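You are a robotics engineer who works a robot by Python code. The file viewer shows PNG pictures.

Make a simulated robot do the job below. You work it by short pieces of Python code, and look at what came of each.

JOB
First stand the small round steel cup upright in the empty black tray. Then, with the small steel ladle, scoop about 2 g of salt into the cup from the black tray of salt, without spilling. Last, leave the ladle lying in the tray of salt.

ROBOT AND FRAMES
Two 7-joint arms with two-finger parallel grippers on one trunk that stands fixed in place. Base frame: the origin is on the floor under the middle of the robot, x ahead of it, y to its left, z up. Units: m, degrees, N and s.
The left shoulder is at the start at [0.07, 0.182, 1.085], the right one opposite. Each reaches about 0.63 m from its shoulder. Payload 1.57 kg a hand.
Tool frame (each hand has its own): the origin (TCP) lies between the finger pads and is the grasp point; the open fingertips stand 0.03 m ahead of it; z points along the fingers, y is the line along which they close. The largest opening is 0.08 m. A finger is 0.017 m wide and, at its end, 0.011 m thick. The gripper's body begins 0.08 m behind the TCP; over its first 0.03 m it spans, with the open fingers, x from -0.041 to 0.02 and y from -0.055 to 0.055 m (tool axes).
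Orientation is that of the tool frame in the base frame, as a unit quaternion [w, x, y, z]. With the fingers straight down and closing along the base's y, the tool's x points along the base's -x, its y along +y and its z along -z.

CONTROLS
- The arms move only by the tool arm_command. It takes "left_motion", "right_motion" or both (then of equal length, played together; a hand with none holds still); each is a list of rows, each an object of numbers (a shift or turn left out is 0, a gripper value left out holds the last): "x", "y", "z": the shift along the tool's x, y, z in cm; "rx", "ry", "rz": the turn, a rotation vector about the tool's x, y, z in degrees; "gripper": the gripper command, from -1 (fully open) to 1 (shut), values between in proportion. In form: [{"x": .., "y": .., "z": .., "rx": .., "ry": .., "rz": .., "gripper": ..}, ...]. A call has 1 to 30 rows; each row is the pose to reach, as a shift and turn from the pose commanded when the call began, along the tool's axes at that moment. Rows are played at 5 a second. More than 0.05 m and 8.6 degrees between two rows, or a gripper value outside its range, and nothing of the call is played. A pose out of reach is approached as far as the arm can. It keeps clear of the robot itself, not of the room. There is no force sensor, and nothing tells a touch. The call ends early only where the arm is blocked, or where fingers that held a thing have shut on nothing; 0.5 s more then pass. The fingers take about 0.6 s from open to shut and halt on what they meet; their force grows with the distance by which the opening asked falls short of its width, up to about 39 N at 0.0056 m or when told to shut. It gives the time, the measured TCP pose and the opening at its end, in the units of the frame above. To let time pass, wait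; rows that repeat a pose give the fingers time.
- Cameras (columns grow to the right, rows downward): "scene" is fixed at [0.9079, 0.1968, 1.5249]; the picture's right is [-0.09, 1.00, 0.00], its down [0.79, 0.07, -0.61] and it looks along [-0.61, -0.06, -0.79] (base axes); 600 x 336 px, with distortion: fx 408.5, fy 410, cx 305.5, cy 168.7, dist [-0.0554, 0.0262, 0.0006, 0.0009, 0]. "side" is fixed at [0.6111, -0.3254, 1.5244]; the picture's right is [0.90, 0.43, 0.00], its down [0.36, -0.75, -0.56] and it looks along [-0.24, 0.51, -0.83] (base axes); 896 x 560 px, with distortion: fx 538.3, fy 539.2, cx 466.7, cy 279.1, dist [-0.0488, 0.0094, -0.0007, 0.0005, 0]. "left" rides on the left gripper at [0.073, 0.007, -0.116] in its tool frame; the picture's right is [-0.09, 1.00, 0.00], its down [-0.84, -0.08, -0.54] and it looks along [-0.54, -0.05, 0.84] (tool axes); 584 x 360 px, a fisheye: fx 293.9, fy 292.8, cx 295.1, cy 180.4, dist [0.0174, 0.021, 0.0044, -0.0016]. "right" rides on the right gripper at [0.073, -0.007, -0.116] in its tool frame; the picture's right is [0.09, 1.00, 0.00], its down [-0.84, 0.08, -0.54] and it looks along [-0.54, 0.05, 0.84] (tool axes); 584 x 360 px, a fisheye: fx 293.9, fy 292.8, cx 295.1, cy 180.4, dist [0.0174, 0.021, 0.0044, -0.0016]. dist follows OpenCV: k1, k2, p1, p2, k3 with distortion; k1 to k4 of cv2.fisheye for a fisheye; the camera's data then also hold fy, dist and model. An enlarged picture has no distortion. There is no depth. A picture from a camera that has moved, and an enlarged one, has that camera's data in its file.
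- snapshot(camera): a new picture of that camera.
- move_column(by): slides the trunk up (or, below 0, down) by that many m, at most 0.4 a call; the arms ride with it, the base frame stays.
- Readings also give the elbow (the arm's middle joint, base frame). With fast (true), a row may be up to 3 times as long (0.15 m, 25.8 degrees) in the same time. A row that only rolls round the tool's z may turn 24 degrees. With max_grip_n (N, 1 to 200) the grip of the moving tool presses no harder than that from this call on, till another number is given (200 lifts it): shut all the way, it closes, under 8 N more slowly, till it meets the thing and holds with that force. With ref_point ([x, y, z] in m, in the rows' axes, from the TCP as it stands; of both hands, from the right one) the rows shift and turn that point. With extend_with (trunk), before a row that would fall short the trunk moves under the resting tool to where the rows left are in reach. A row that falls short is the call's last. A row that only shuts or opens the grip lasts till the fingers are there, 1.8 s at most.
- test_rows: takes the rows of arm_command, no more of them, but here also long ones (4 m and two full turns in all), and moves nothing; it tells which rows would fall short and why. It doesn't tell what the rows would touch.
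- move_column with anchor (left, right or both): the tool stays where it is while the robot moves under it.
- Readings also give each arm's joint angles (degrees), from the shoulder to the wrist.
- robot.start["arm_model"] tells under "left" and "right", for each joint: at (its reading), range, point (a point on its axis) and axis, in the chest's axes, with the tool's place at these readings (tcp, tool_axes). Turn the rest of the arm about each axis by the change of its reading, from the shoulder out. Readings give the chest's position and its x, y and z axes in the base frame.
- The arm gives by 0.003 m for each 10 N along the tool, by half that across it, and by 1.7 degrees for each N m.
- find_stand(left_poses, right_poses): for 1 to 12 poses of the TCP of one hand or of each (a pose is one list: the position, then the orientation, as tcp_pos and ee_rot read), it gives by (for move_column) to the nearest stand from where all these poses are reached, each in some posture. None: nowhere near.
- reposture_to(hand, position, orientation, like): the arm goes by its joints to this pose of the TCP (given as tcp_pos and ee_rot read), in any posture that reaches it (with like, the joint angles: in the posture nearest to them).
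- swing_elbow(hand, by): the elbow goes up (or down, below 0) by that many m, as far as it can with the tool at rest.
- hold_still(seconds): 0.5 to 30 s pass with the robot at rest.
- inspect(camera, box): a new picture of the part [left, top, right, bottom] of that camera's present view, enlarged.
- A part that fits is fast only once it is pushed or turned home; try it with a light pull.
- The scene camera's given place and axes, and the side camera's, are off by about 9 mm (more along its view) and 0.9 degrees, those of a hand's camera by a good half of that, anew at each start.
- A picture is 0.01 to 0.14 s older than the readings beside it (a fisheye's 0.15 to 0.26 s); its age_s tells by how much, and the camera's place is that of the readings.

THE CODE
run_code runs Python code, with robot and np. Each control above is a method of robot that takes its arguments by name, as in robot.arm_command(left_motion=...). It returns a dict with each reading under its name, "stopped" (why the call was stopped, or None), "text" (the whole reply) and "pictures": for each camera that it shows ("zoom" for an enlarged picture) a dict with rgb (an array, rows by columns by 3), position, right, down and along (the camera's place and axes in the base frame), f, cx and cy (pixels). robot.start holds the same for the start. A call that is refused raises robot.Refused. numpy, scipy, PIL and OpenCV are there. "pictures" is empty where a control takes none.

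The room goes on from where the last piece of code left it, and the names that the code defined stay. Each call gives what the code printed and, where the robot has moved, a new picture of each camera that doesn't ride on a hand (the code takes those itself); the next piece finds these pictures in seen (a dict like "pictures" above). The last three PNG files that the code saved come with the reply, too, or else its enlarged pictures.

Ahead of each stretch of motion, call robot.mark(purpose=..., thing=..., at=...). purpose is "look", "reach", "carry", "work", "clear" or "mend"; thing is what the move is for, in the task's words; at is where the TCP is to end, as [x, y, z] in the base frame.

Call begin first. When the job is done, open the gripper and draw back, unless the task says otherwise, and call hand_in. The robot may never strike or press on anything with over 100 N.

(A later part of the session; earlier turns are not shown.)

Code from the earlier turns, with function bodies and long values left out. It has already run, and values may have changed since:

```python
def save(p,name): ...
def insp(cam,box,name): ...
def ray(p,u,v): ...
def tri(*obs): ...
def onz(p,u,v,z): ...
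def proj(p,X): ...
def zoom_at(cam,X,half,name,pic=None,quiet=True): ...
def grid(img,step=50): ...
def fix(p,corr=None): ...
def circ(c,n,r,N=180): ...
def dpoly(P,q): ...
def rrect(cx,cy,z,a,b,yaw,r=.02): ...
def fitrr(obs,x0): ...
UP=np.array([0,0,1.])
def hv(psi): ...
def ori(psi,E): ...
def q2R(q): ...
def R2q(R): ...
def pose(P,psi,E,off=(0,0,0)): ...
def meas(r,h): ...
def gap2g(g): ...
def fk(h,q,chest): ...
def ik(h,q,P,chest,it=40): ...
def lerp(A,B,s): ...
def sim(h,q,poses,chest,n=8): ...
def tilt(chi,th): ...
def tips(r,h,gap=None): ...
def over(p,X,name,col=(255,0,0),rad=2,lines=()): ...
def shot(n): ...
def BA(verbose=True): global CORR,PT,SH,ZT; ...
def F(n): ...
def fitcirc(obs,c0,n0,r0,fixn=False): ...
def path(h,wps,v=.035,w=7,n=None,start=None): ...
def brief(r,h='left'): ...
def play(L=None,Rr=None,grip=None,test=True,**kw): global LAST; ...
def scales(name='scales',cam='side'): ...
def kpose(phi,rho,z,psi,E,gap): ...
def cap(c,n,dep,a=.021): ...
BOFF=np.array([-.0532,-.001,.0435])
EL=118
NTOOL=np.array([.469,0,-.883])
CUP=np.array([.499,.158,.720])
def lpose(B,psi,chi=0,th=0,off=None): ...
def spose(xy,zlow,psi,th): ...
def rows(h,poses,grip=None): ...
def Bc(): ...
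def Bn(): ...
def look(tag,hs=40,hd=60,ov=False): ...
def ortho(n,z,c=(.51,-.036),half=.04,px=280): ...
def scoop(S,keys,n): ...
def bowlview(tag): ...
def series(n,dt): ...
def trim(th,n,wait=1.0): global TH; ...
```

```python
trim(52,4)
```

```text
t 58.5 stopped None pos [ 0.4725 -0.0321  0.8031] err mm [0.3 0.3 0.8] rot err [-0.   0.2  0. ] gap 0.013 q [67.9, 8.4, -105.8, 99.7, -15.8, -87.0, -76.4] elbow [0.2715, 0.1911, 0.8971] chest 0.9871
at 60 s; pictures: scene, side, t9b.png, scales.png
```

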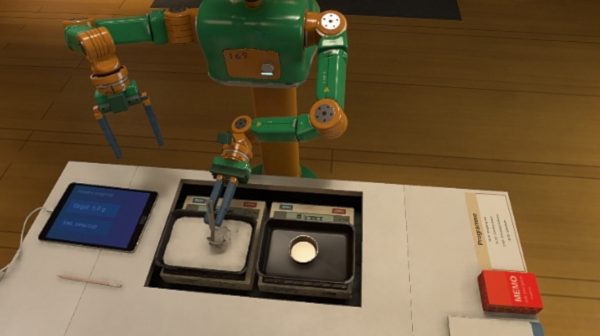

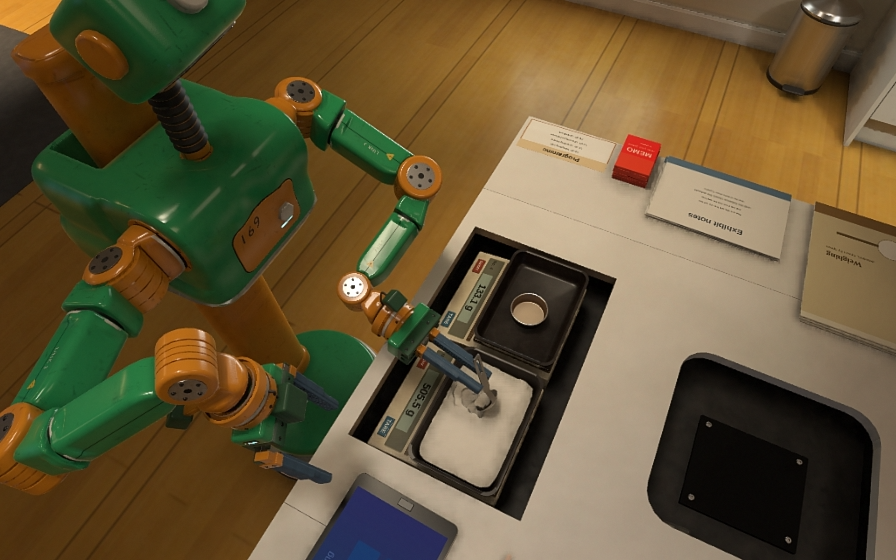

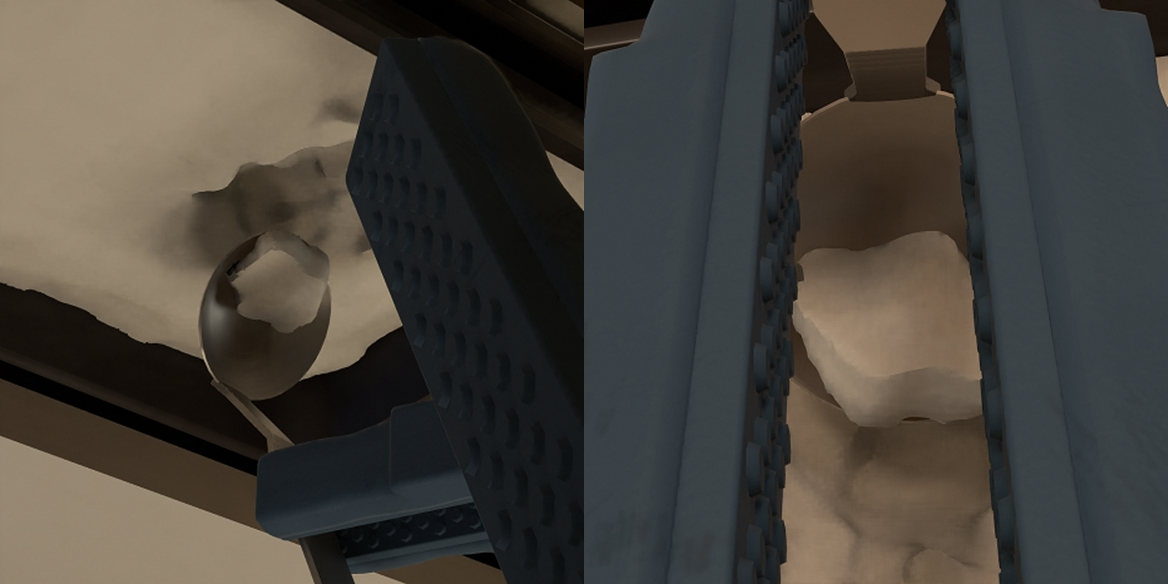

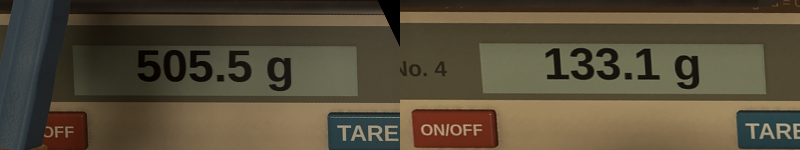

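```python
trim(54.5,4)
```

```text
t 60.5 stopped None pos [ 0.4722 -0.0325  0.802 ] err mm [ 1.4 -0.3  0.6] rot err [ 0.2  0.4 -0.2] gap 0.013 q [66.9, 7.9, -107.4, 98.3, -19.2, -87.5, -74.8] elbow [0.2706, 0.1934, 0.8924] chest 0.9871
at 62 s; pictures: scene, side, t9b.png, scales.png
```

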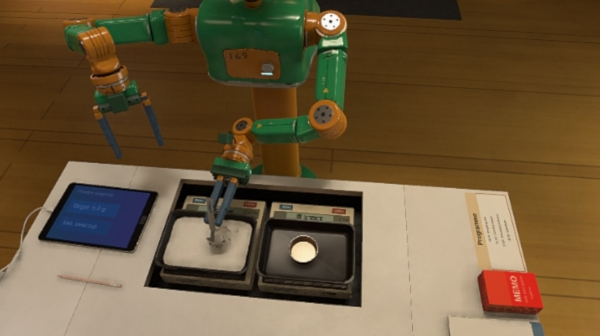

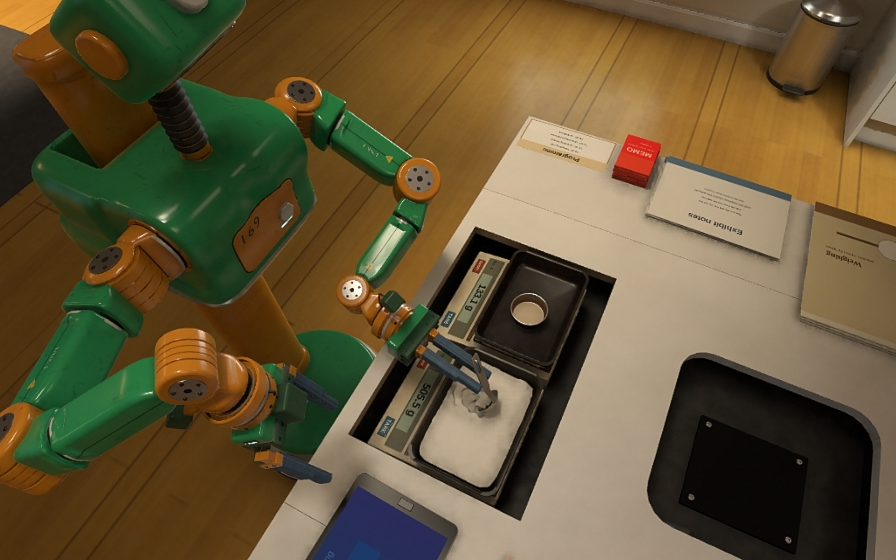

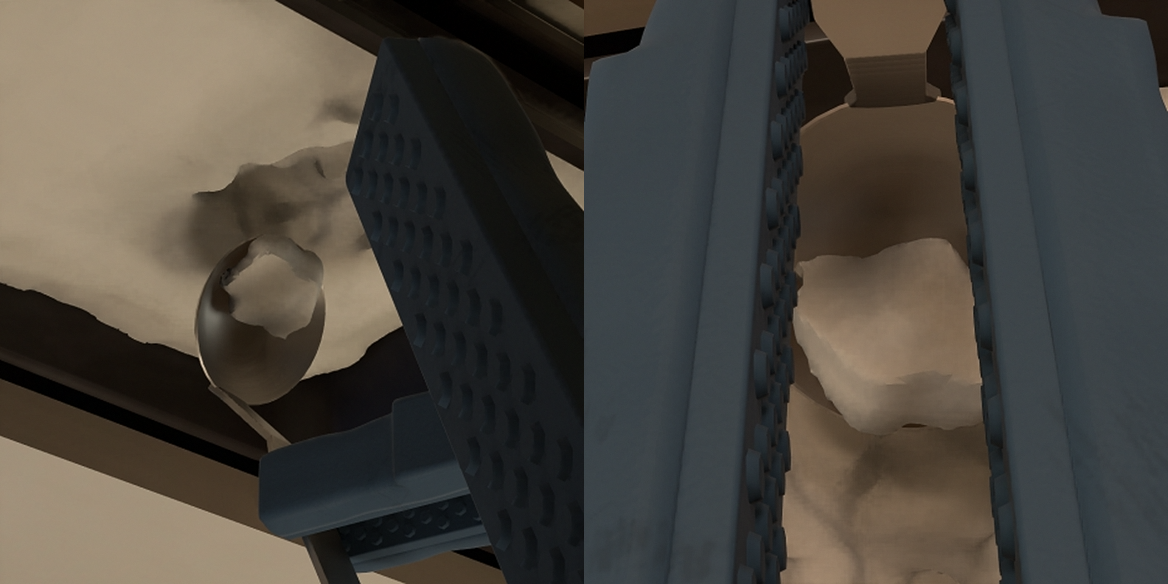

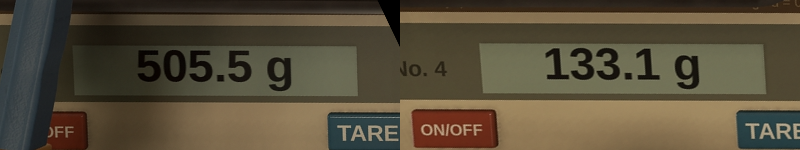

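```python
trim(57.5,4)
```

```text
t 62.7 stopped None pos [ 0.4693 -0.0304  0.8008] err mm [0.1 1.6 0.7] rot err [ 0.3  0.4 -0. ] gap 0.013 q [65.7, 7.4, -109.1, 96.7, -23.4, -88.4, -72.9] elbow [0.2674, 0.1881, 0.8882] chest 0.9871
at 65 s; pictures: scene, side, t9b.png, scales.png
```

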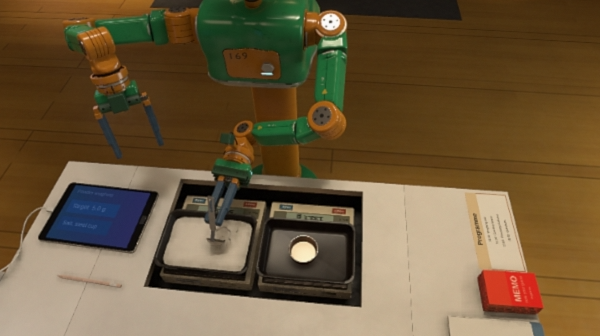

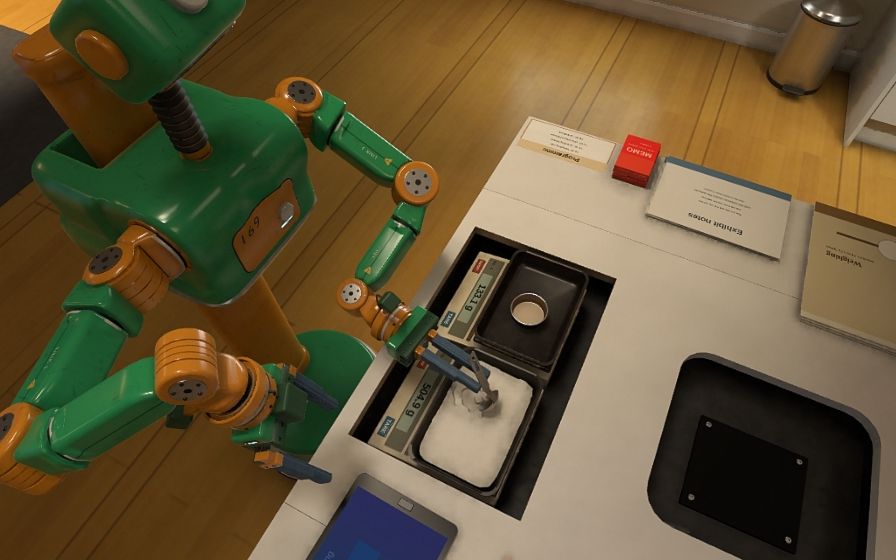

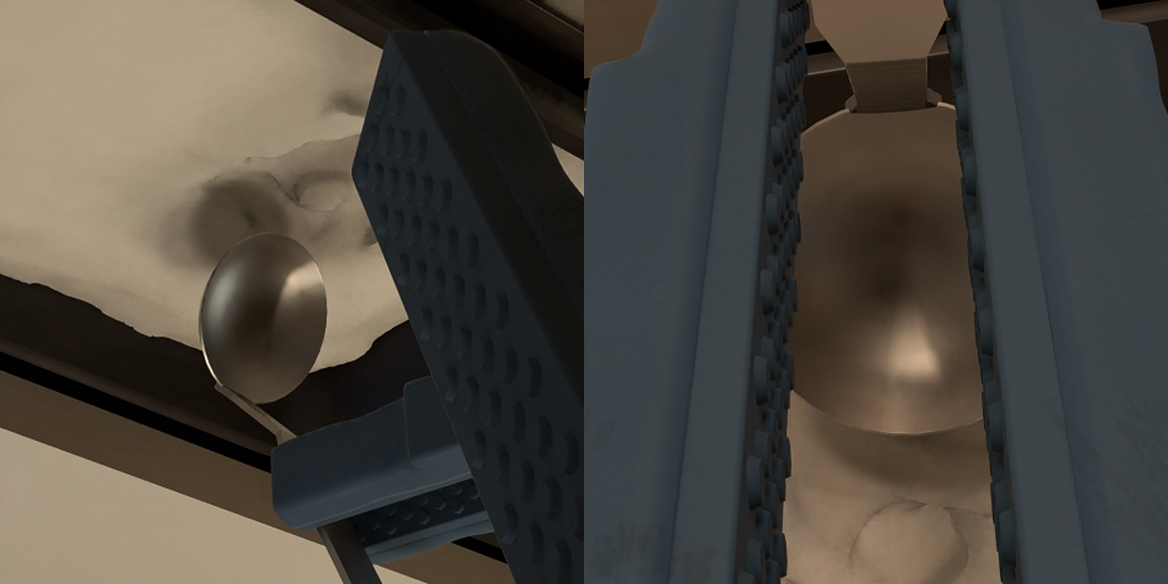

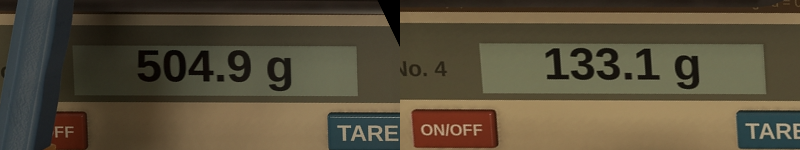

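```python
series(3,.7)
save(zoom_at('side',[.5,-.05,.70],130,'Sd2'),'Sd2.png')
save(zoom_at('scene',[.5,-.05,.70],68,'Ss2'),'Ss2.png')
```

```text
at 67 s; pictures: scene, side, series.png, Sd2.png, Ss2.png
```

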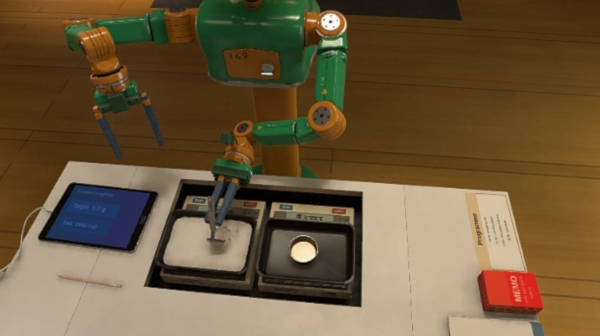

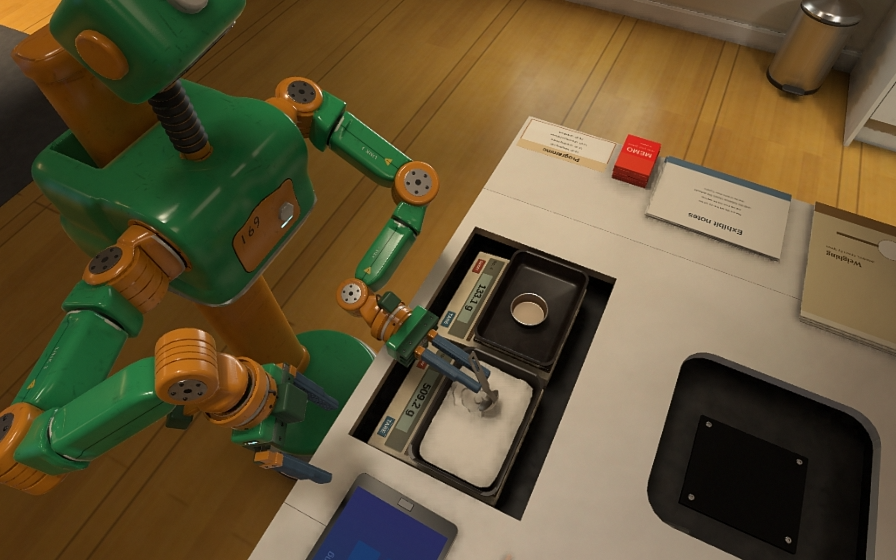

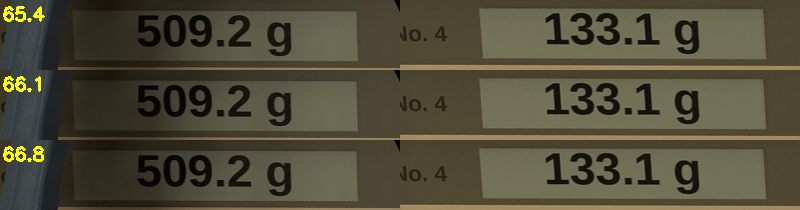

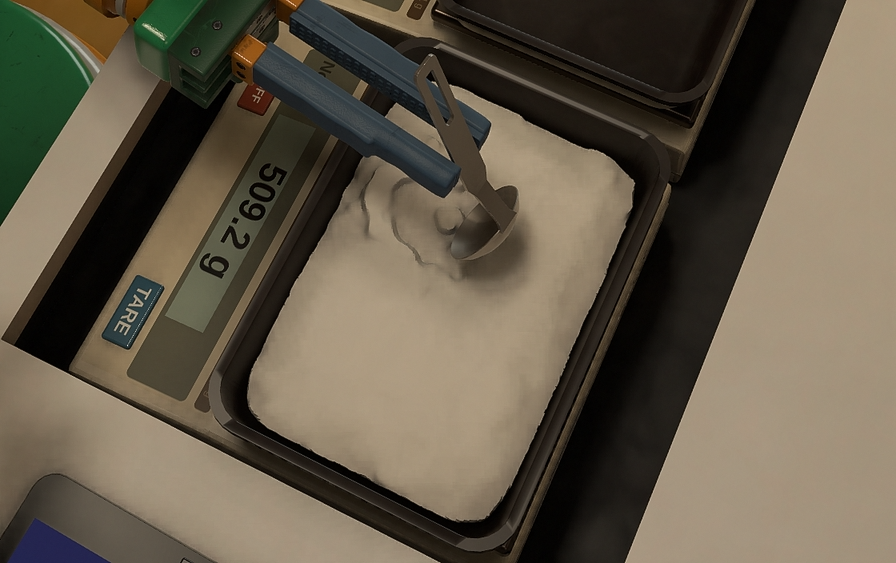

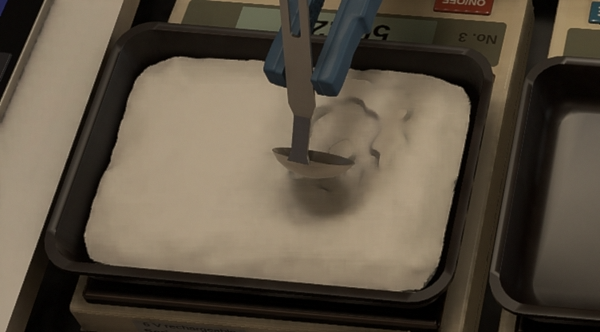

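```python
PS=-14;S2=np.array([.493,-.083,0])
L1=path('left',[spose(S2+.007*hv(PS),.721,PS,43)],v=.015,w=4,n=6)
L2=scoop(S2,[(0,-.007,.721,43),(2,-.006,.714,42),(5,-.002,.708,40),(8,.005,.708,31),(12,.009,.713,17),(16,.011,.728,10)],16)
robot.mark(purpose='work',thing='salt',at=L2[-1][0].tolist())
r=play(L1+L2);robot.hold_still(seconds=1.0)
bowlview('t10');save(zoom_at('side',Bc(),70,'t10d'),'t10d.png');scales()
```

```text
t 71.4 stopped None pos [ 0.4986 -0.0854  0.8053] err mm [-0.8  0.2 -0.5] rot err [ 0.2 -0.1 -0.1] gap 0.013 q [83.2, -8.2, -83.4, 62.6, 47.9, -72.9, -119.9] elbow [0.2802, 0.1285, 0.962] chest 0.9871
at 73 s; pictures: scene, side, t10b.png, t10d.png, scales.png
```

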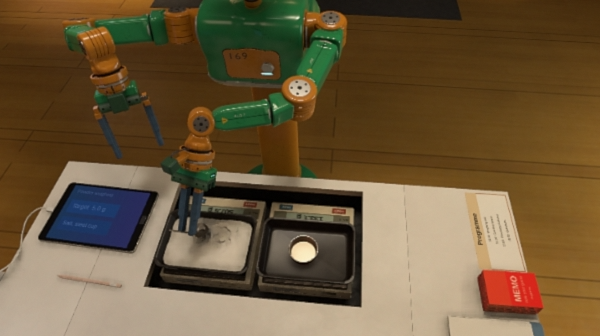

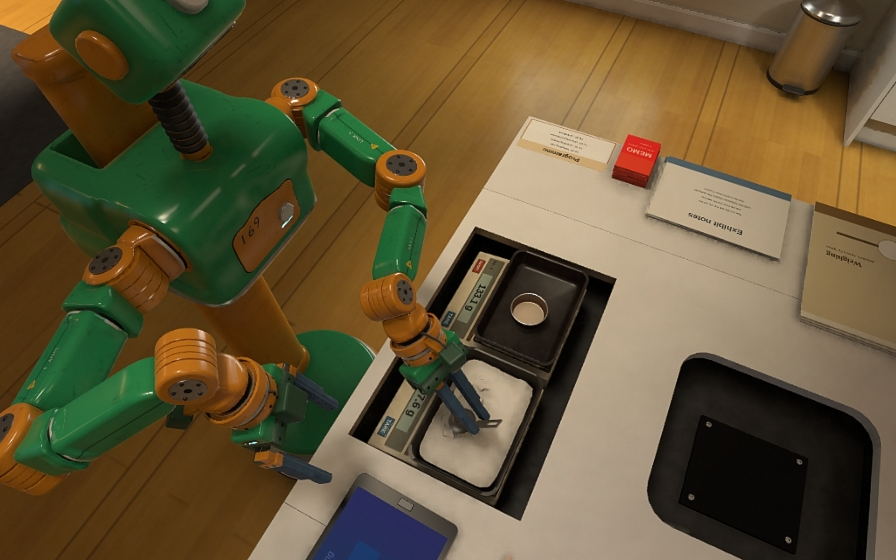

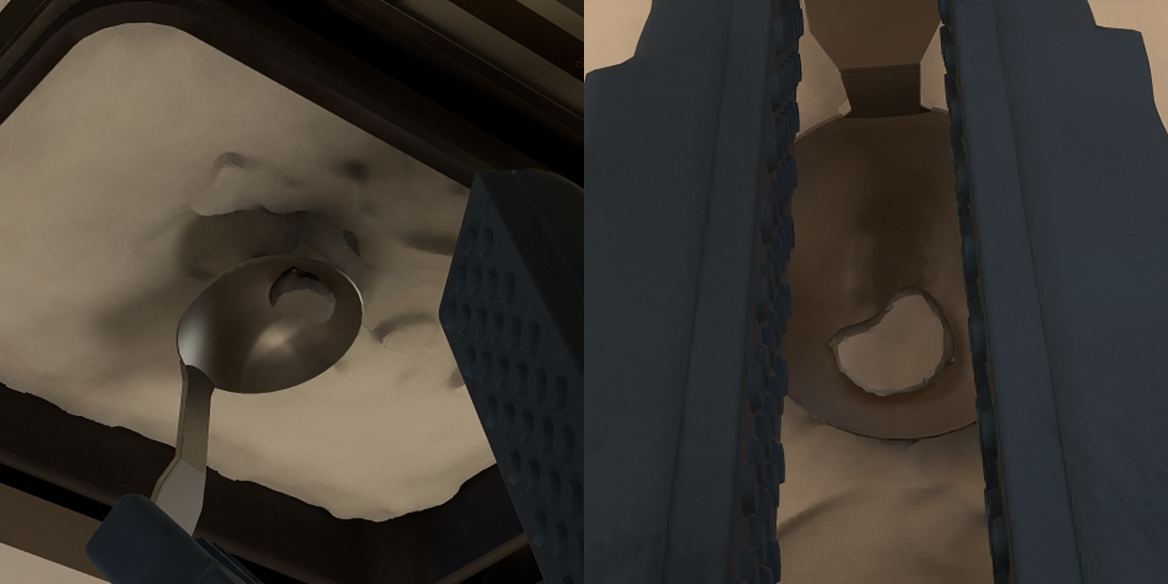

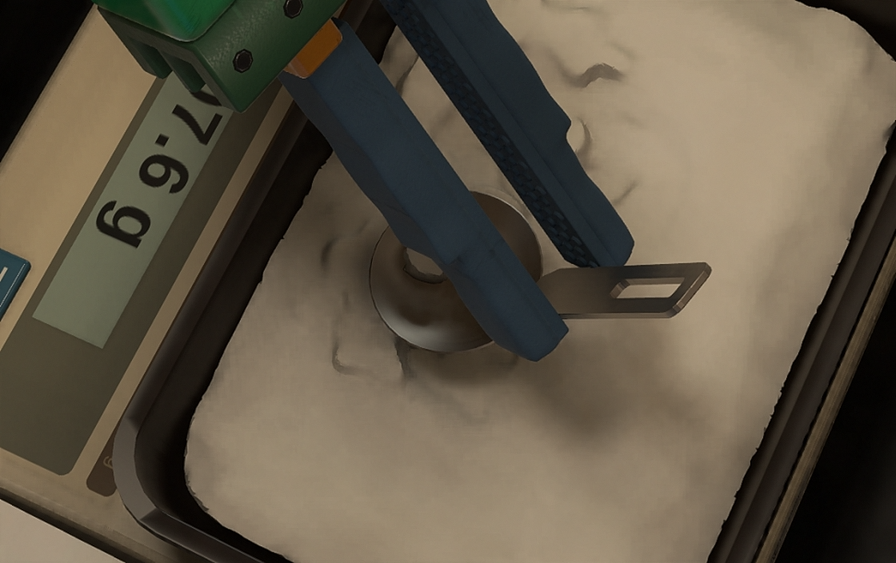

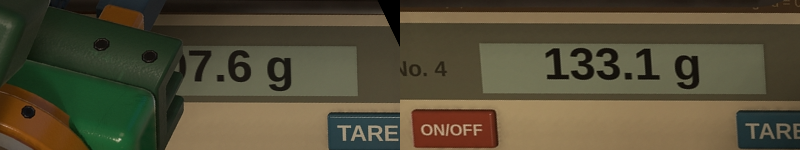

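```python
PS=-17;S3=np.array([.492,-.114,0])
L1=path('left',[spose(S3+.005*hv(PS),.720,PS,36)],v=.015,w=5,n=6)
L2=scoop(S3,[(0,-.005,.720,36),(2,-.0045,.714,38),(5,-.002,.7083,37),(7,.0005,.7083,30),(11,.004,.713,17),(14,.006,.725,13)],14)
L3=path('left',[spose([.485,-.045],.734,-8,8)],v=.02,start=L2[-1],n=5)
robot.mark(purpose='work',thing='salt',at=L3[-1][0].tolist())
r=play(L1+L2+L3);robot.hold_still(seconds=1.0)
bowlview('t11');save(zoom_at('side',Bc(),70,'t11d'),'t11d.png');scales()
```

```text
t 78.2 stopped None pos [ 0.5047 -0.0482  0.8116] err mm [0.4 0.5 0.5] rot err [-0.1 -0.3  0. ] gap 0.013 q [85.3, -2.3, -84.1, 67.6, 50.9, -76.7, -115.7] elbow [0.2844, 0.1506, 0.9711] chest 0.9868
at 79 s; pictures: scene, side, t11b.png, t11d.png, scales.png
```

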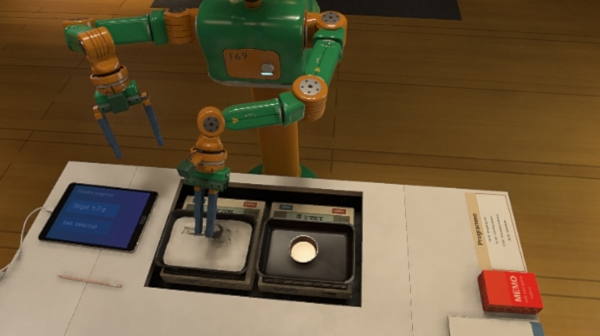

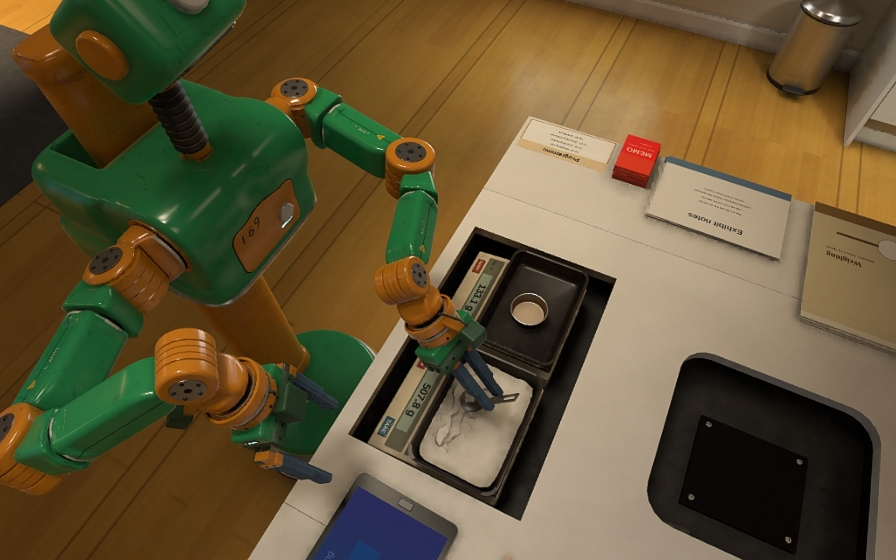

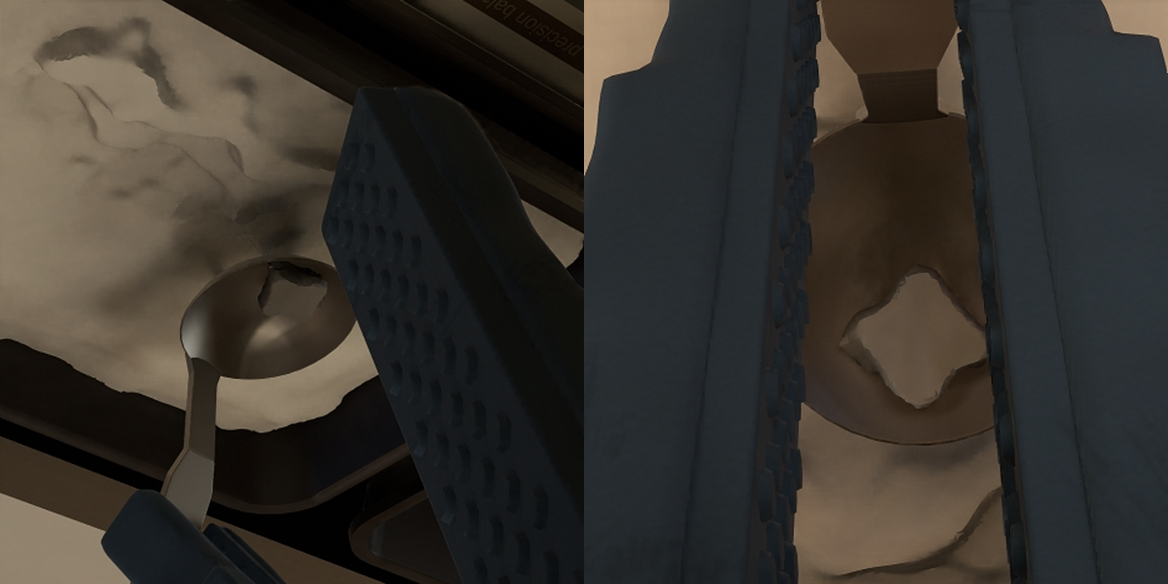

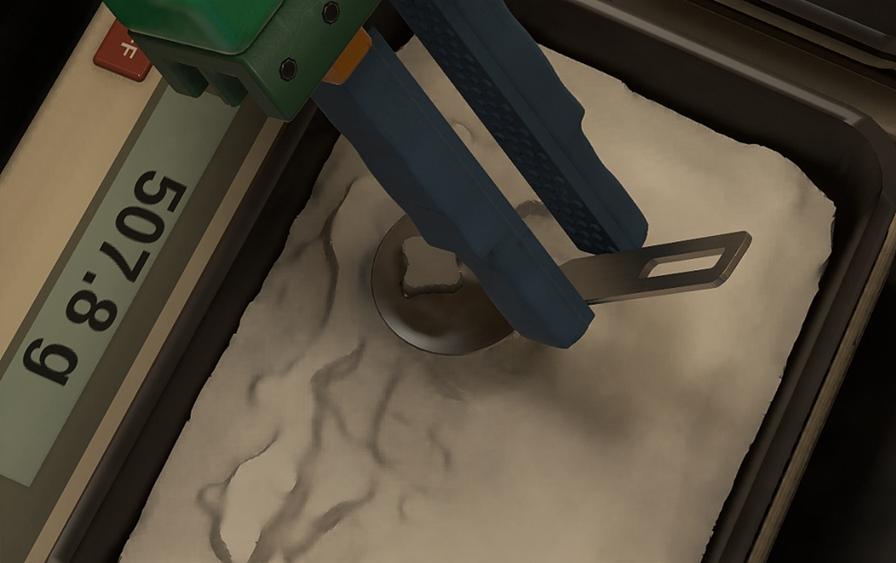

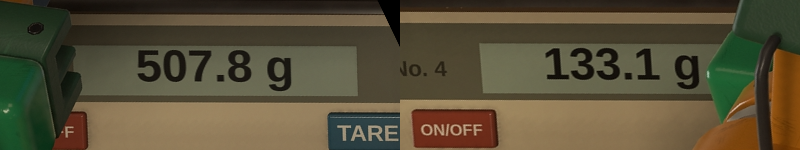

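```python
series(1,.6)
def lipoff(psi,chi):
    return BOFF+ori(psi,EL).inv().apply(.021*hv(chi))
def ppose(th,psi,chi,d,z):return lpose(CUP*[1,1,0]+d*hv(chi)+z*UP,psi,chi,th,lipoff(psi,chi))
BODY={'tips':[[sx*.0085,sy*.018,.03] for sx in(-1,1) for sy in(-1,1)],'body':[[x,y,z] for x in(-.041,.02) for y in(-.042,.042) for z in(-.08,-.14)],'hend':[[.064,y,-.002] for y in(-.007,.007)],'cam':[[x,y,-.125] for x in(.06,.1) for y in(-.015,.03)]}
def lows(P):
    p,R=P;o={k:round(float((p+R.apply(v))[:,2].min()),3) for k,v in BODY.items()};o['wrist']=round(float((p+R.apply([0,0,-.21]))[2]-.04),3)
    o['bowl']=round(float(np.vstack(cap(p+R.apply(BOFF),R.apply(NTOOL),.0105))[:,2].min()),3);return o
for ps,ch in[(30,130),(20,130),(0,130)]:
    W=[ppose(0,ps,ch,.012,.742),ppose(30,ps,ch,.002,.730),ppose(55,ps,ch,-.003,.726),ppose(70,ps,ch,-.003,.726),ppose(80,ps,ch,-.003,.735)]
    print(ps,ch,robot.test_rows(left_motion=rows('left',W))['text'])
    sim('left',LAST['left_joint angles'],W,np.array([.003,.002,.9868]))
    for w in W:print(lows(w))
```

```text
30 130 every row is in reach
[0.5283 0.1635 0.8054] [  85.   20.  -80.   65.   56.  -87. -107.] 0.0 elbow [0.28 0.24 0.97] wrist [0.443 0.114 0.991] 0.379
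[0.512  0.1829 0.7982] [ 70.  51. -72. 101.  48. -62. -88.] 0.0 elbow [0.22 0.34 0.94] wrist [0.369 0.203 0.95 ] 0.301
[0.4973 0.2005 0.7841] [ 44.  65. -63. 108.  22. -26. -63.] 0.0 elbow [0.15 0.37 0.92] wrist [0.319 0.262 0.876] 0.284
[0.4884 0.2111 0.7727] [ 12.  58. -34. 101.  -6.  -7. -46.] 0.0 elbow [0.12 0.36 0.87] wrist [0.298 0.287 0.82 ] 0.301
[0.4837 0.2167 0.7722] [  2.  47. -19.  95. -10.   7. -49.] 0.0 elbow [0.1  0.34 0.83] wrist [0.29  0.296 0.788] 0.318
{'tips': 0.775, 'body': 0.857, 'hend': 0.837, 'cam': 0.944, 'wrist': 0.951, 'bowl': 0.732}
{'tips': 0.764, 'body': 0.816, 'hend': 0.827, 'cam': 0.91, 'wrist': 0.91, 'bowl': 0.728}
{'tips': 0.753, 'body': 0.769, 'hend': 0.805, 'cam': 0.851, 'wrist': 0.836, 'bowl': 0.726}
{'tips': 0.747, 'body': 0.739, 'hend': 0.786, 'cam': 0.805, 'wrist': 0.78, 'bowl': 0.726}
{'tips': 0.751, 'body': 0.728, 'hend': 0.78, 'cam': 0.781, 'wrist': 0.748, 'bowl': 0.735}
20 130 every row is in reach
[0.5301 0.1592 0.8054] [  85.   24.  -80.   69.   58.  -84. -115.] 0.0 elbow [0.28 0.25 0.97] wrist [0.437 0.125 0.991] 0.372
[0.5135 0.179  0.8004] [ 68.  53. -73. 102.  48. -55. -97.] 0.0 elbow [0.21 0.34 0.94] wrist [0.364 0.213 0.944] 0.299
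[0.4978 0.1977 0.7878] [ 39.  65. -59. 106.  17. -19. -70.] 0.1 elbow [0.15 0.37 0.91] wrist [0.317 0.269 0.867] 0.288
[0.4883 0.209  0.7768] [  8.  54. -28.  98.  -3.   1. -62.] 0.0 elbow [0.11 0.35 0.85] wrist [0.298 0.292 0.809] 0.309
[0.4831 0.2152 0.7766] [  2.  44. -17.  91.  -4.  15. -66.] 0.0 elbow [0.1  0.33 0.83] wrist [0.291 0.3   0.776] 0.327
{'tips': 0.775, 'body': 0.857, 'hend': 0.837, 'cam': 0.944, 'wrist': 0.951, 'bowl': 0.732}
{'tips': 0.767, 'body': 0.813, 'hend': 0.834, 'cam': 0.912, 'wrist': 0.904, 'bowl': 0.728}
{'tips': 0.758, 'body': 0.764, 'hend': 0.816, 'cam': 0.854, 'wrist': 0.826, 'bowl': 0.726}
{'tips': 0.753, 'body': 0.734, 'hend': 0.799, 'cam': 0.809, 'wrist': 0.769, 'bowl': 0.726}
{'tips': 0.757, 'body': 0.721, 'hend': 0.794, 'cam': 0.785, 'wrist': 0.736, 'bowl': 0.735}
0 130 every row is in reach
[0.5313 0.1501 0.8054] [  84.   29.  -79.   73.   64.  -76. -136.] 0.0 elbow [0.27 0.27 0.97] wrist [0.433 0.15  0.991] 0.364
[0.514  0.1707 0.8043] [  66.   57.  -72.  102.   54.  -42. -121.] 0.0 elbow [0.2  0.35 0.94] wrist [0.361 0.235 0.933] 0.301
[0.497  0.1911 0.7942] [  31.   64.  -51.  101.   27.   -5. -102.] 0.0 elbow [0.14 0.37 0.9 ] wrist [0.318 0.287 0.849] 0.302
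[0.4863 0.2038 0.7842] [  13.   55.  -36.   90.   24.   18. -105.] 0.0 elbow [0.12 0.35 0.86] wrist [0.302 0.305 0.788] 0.33
[0.4802 0.211  0.7842] [  11.   49.  -34.   80.   25.   33. -106.] 0.0 elbow [0.12 0.34 0.84] wrist [0.298 0.311 0.754] 0.35
{'tips': 0.775, 'body': 0.857, 'hend': 0.837, 'cam': 0.944, 'wrist': 0.951, 'bowl': 0.732}
{'tips': 0.773, 'body': 0.809, 'hend': 0.847, 'cam': 0.917, 'wrist': 0.893, 'bowl': 0.728}
{'tips': 0.769, 'body': 0.758, 'hend': 0.837, 'cam': 0.861, 'wrist': 0.809, 'bowl': 0.726}
{'tips': 0.765, 'body': 0.727, 'hend': 0.824, 'cam': 0.817, 'wrist': 0.748, 'bowl': 0.726}
{'tips': 0.77, 'body': 0.706, 'hend': 0.82, 'cam': 0.793, 'wrist': 0.714, 'bowl': 0.735}
at 80 s; pictures: scene, side, series.png
```

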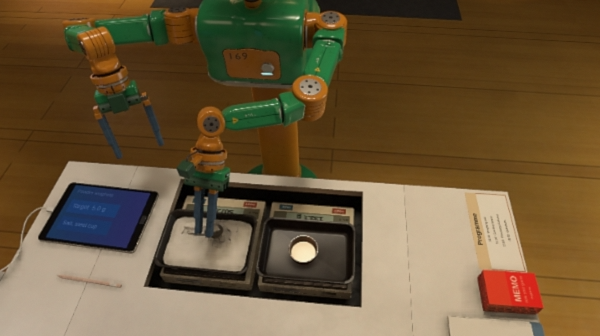

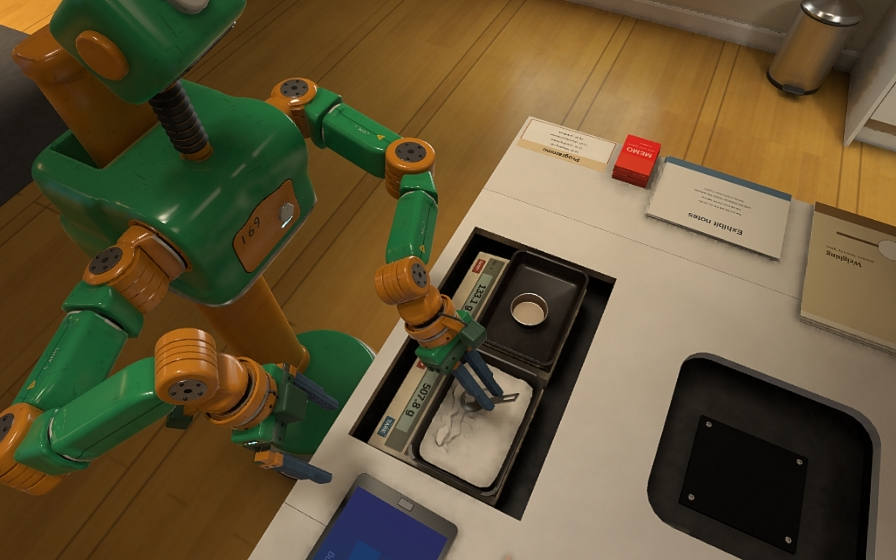

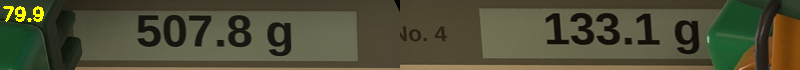

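```python
PS=-12;S4=np.array([.530,-.066,0])
L1=path('left',[spose(S4+.005*hv(PS),.721,PS,34)],v=.015,w=5,n=6)
L2=scoop(S4,[(0,-.005,.721,34),(2,-.0045,.714,37),(5,-.002,.708,37),(8,.003,.708,30),(12,.007,.713,18),(15,.009,.725,15)],15)
L3=path('left',[spose([.495,-.03],.736,-5,8)],v=.02,start=L2[-1],n=4)
robot.mark(purpose='work',thing='salt',at=L3[-1][0].tolist())
r=play(L1+L2+L3);robot.hold_still(seconds=1.0)
bowlview('t12');save(zoom_at('side',Bc(),70,'t12d'),'t12d.png');scales()
```

```text
t 85.3 stopped None pos [ 0.5149 -0.0323  0.813 ] err mm [ 0.4  0.4 -0.1] rot err [-0.  -0.1 -0.1] gap 0.013 q [86.0, -1.1, -84.1, 65.7, 51.7, -76.5, -115.9] elbow [0.2853, 0.155, 0.9723] chest 0.9868
at 86 s; pictures: scene, side, t12b.png, t12d.png, scales.png
```

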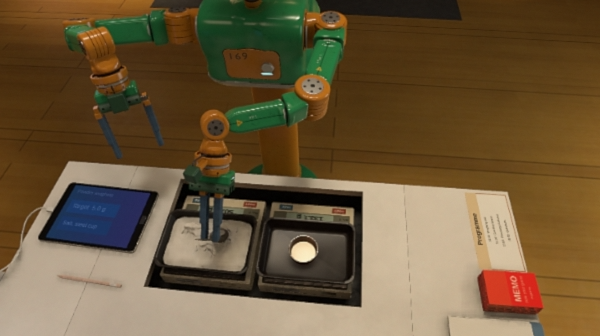

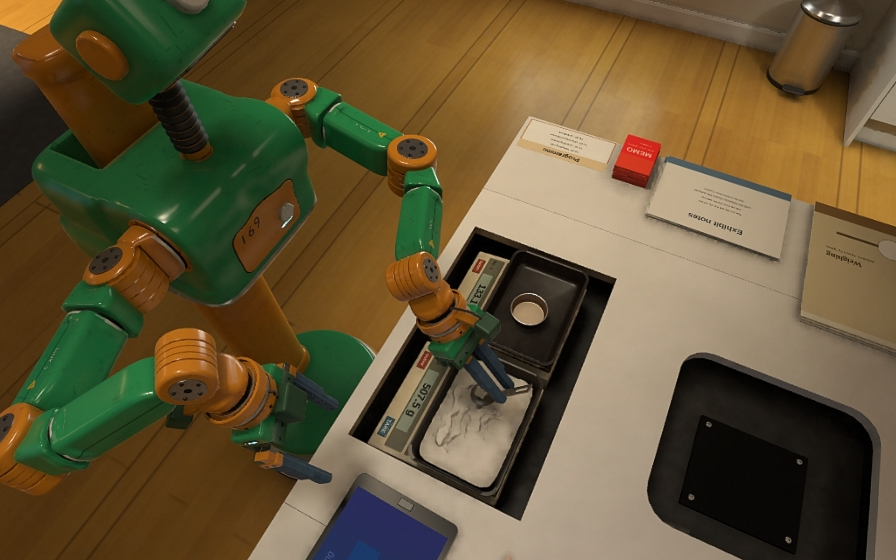

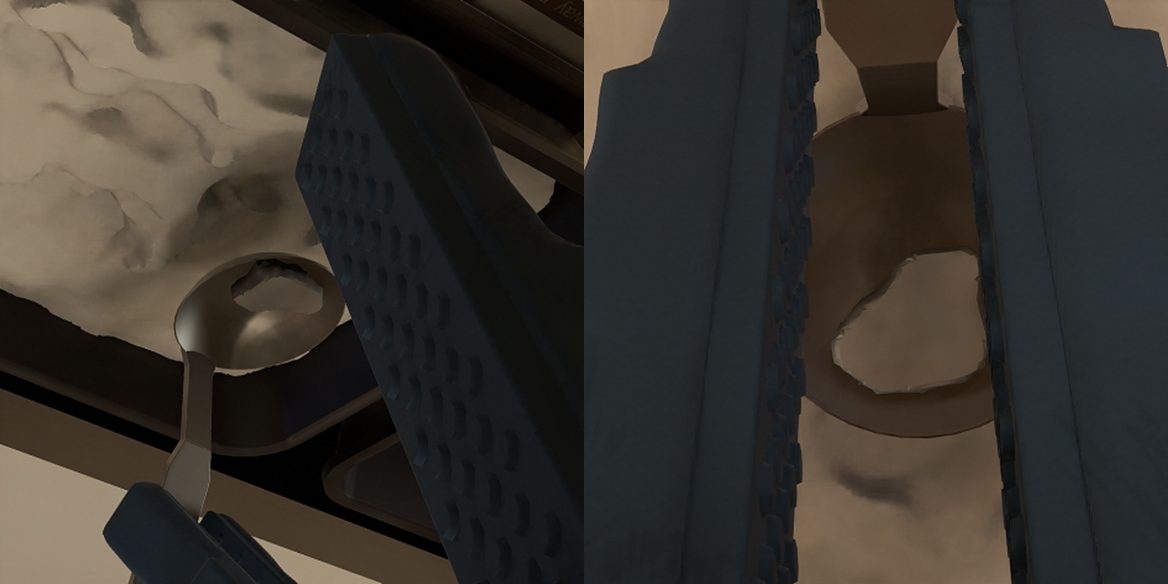

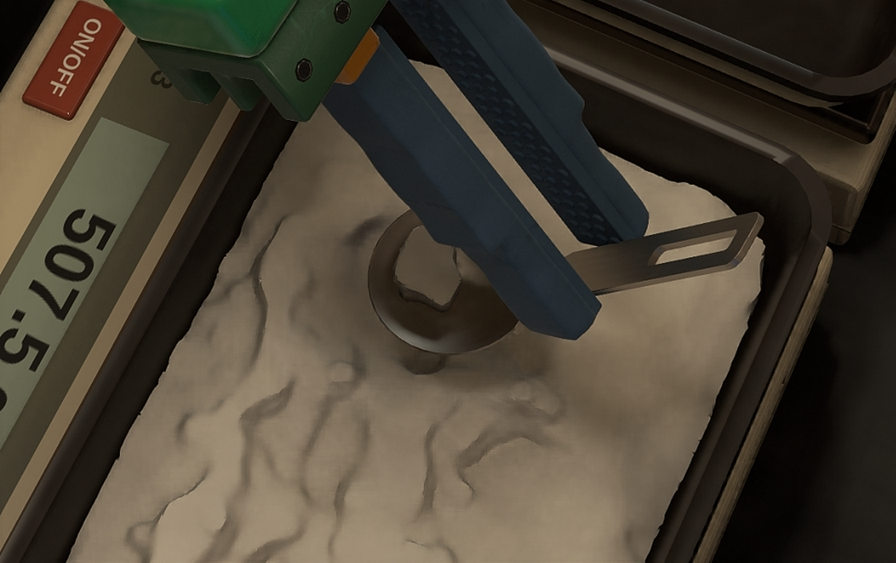

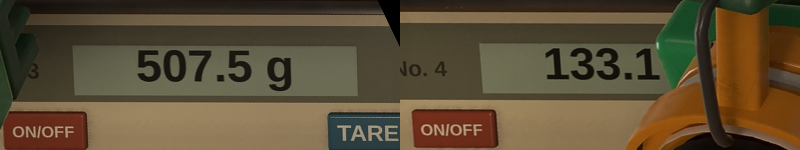

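```python
ps,ch=33,115
W=[lpose([.497,.06,.755],14,180,3),ppose(5,ps,ch,.014,.744),ppose(30,ps,ch,.004,.728),ppose(50,ps,ch,0,.722),ppose(66,ps,ch,-.002,.721),ppose(76,ps,ch,-.003,.726),ppose(84,ps,ch,-.003,.738)]
print(robot.test_rows(left_motion=rows('left',W))['text'])
sim('left',LAST['left_joint angles'],W,np.array([.003,.002,.9868]))
rim=circ(CUP,UP,.031)
for w in W:
    c=np.vstack(cap(w[0]+w[1].apply(BOFF),w[1].apply(NTOOL),.0105))
    print(lows(w),'bowl-rim',round(np.linalg.norm(c[:,None]-rim[None],axis=2).min(),3))
```

```text
every row is in reach
[0.5197 0.0655 0.8197] [  87.   10.  -81.   69.   55.  -86. -109.] 0.0 elbow [0.29 0.2  0.98] wrist [0.414 0.042 1.   ] 0.372
[0.5224 0.1703 0.8087] [  84.   26.  -78.   72.   57.  -87. -101.] 0.0 elbow [0.28 0.26 0.97] wrist [0.433 0.131 0.995] 0.366
[0.5146 0.1872 0.792 ] [ 71.  48. -69.  92.  61. -63. -96.] 0.0 elbow [0.22 0.33 0.94] wrist [0.392 0.219 0.959] 0.325
[0.5074 0.2025 0.7768] [  56.   61.  -65.   94.   72.  -34. -103.] 0.0 elbow [0.18 0.36 0.93] wrist [0.363 0.282 0.906] 0.319
[0.5025 0.2131 0.7635] [  37.   62.  -53.   87.  113.  -19. -144.] 0.1 elbow [0.15 0.37 0.9 ] wrist [0.345 0.32  0.852] 0.336
[0.5001 0.2182 0.7591] [  22.   53.  -31.   79.  131.  -27. -169.] 0.0 elbow [0.14 0.35 0.86] wrist [0.337 0.337 0.817] 0.352
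[0.4984 0.2218 0.7628] [  17.   47.  -21.   73.  138.  -34. -180.] 0.1 elbow [0.14 0.34 0.84] wrist [0.333 0.346 0.796] 0.363
{'tips': 0.789, 'body': 0.867, 'hend': 0.854, 'cam': 0.958, 'wrist': 0.96, 'bowl': 0.745} bowl-rim 0.058
{'tips': 0.777, 'body': 0.857, 'hend': 0.839, 'cam': 0.946, 'wrist': 0.955, 'bowl': 0.735} bowl-rim 0.023
{'tips': 0.756, 'body': 0.821, 'hend': 0.812, 'cam': 0.905, 'wrist': 0.919, 'bowl': 0.726} bowl-rim 0.014
{'tips': 0.743, 'body': 0.786, 'hend': 0.786, 'cam': 0.855, 'wrist': 0.866, 'bowl': 0.722} bowl-rim 0.015
{'tips': 0.734, 'body': 0.756, 'hend': 0.763, 'cam': 0.807, 'wrist': 0.811, 'bowl': 0.721} bowl-rim 0.016
{'tips': 0.733, 'body': 0.741, 'hend': 0.753, 'cam': 0.779, 'wrist': 0.777, 'bowl': 0.726} bowl-rim 0.019
{'tips': 0.74, 'body': 0.733, 'hend': 0.752, 'cam': 0.76, 'wrist': 0.756, 'bowl': 0.738} bowl-rim 0.029
at 86 s; pictures: scene, side
```

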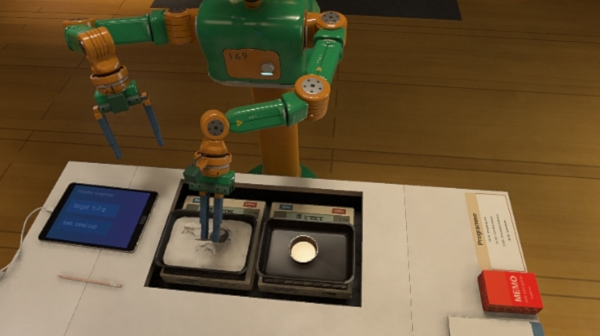

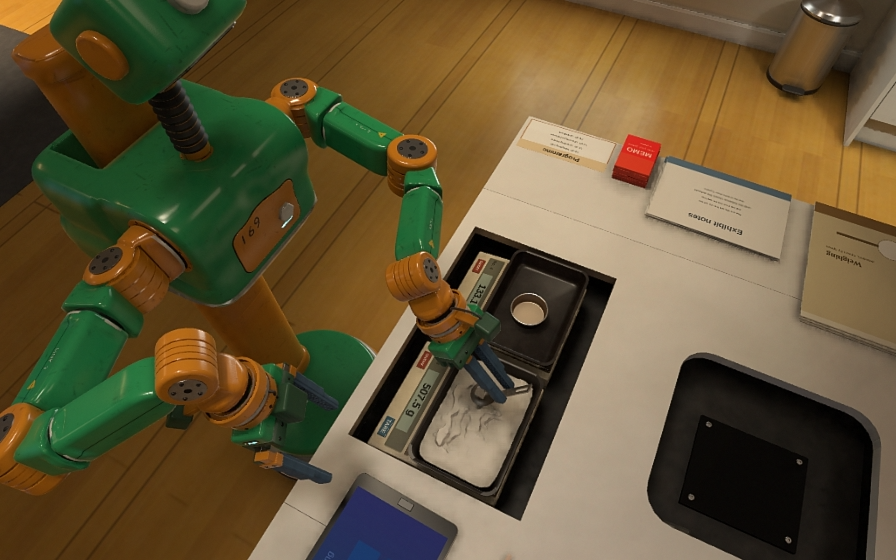

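```python
Lp=path('left',W[:3],v=.02,w=4.5)
robot.mark(purpose='carry',thing='salt',at=Lp[-1][0].tolist())
r=play(Lp)
save(zoom_at('side',CUP,70,'t13d'),'t13d.png');save(zoom_at('scene',CUP+.01*UP,50,'t13s'),'t13s.png');scales()
```

```text
t 91.1 stopped None pos [0.515  0.1878 0.7911] err mm [ 0.4  0.6 -0.9] rot err [ 0.3 -0.  -0.1] gap 0.013 q [72.2, 49.3, -70.6, 92.7, 61.0, -63.1, -95.4] elbow [0.2228, 0.334, 0.9436] chest 0.9838
at 91 s; pictures: scene, side, t13d.png, t13s.png, scales.png
```

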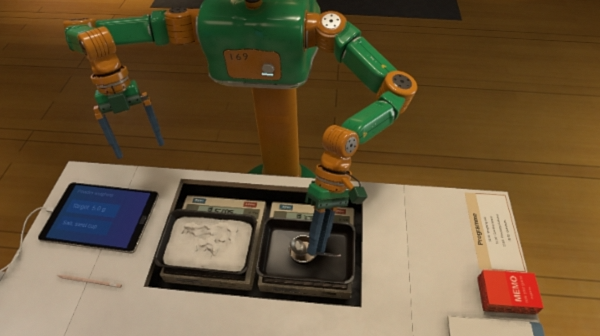

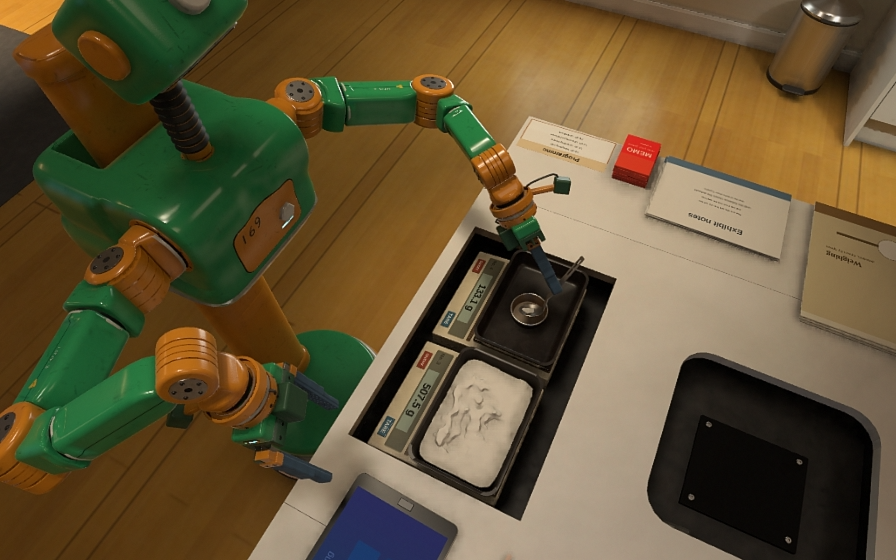

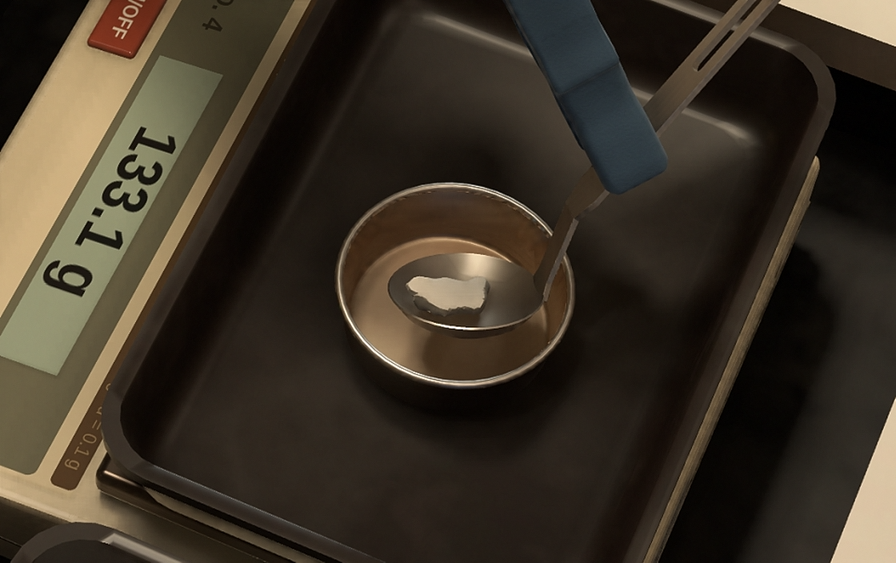

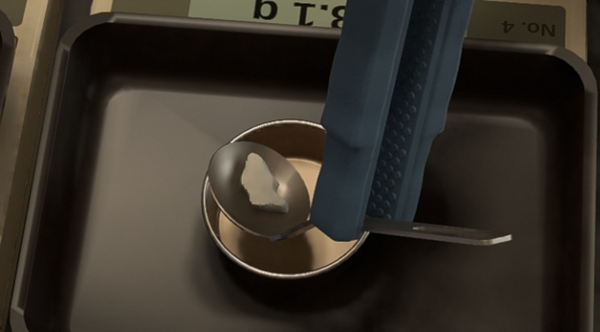

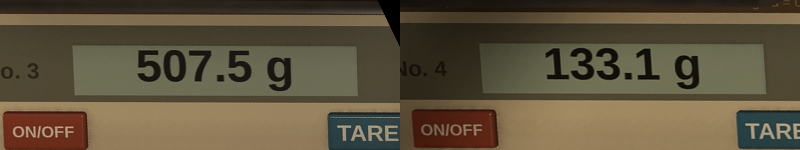

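```python
Lp=path('left',[ppose(50,ps,ch,-.001,.718),ppose(62,ps,ch,-.004,.716),ppose(70,ps,ch,-.005,.718)],v=.01,w=2.5)
print(lows(Lp[-1]),len(Lp))
robot.mark(purpose='work',thing='salt',at=Lp[-1][0].tolist())
r=play(Lp);robot.hold_still(seconds=1.0)
save(zoom_at('side',CUP,70,'t14d'),'t14d.png');save(zoom_at('scene',CUP+.01*UP,50,'t14s'),'t14s.png');scales()
```

```text
{'tips': 0.729, 'body': 0.745, 'hend': 0.754, 'cam': 0.791, 'wrist': 0.793, 'bowl': 0.718} 18
t 94.9 stopped None pos [0.5019 0.2135 0.7571] err mm [-0.6  0.6  0.2] rot err [-0.  -0.2 -0. ] gap 0.013 q [29.1, 58.2, -42.4, 84.0, 122.6, -21.2, -157.7] elbow [0.1474, 0.3613, 0.8789] chest 0.9838
at 96 s; pictures: scene, side, t14d.png, t14s.png, scales.png
```

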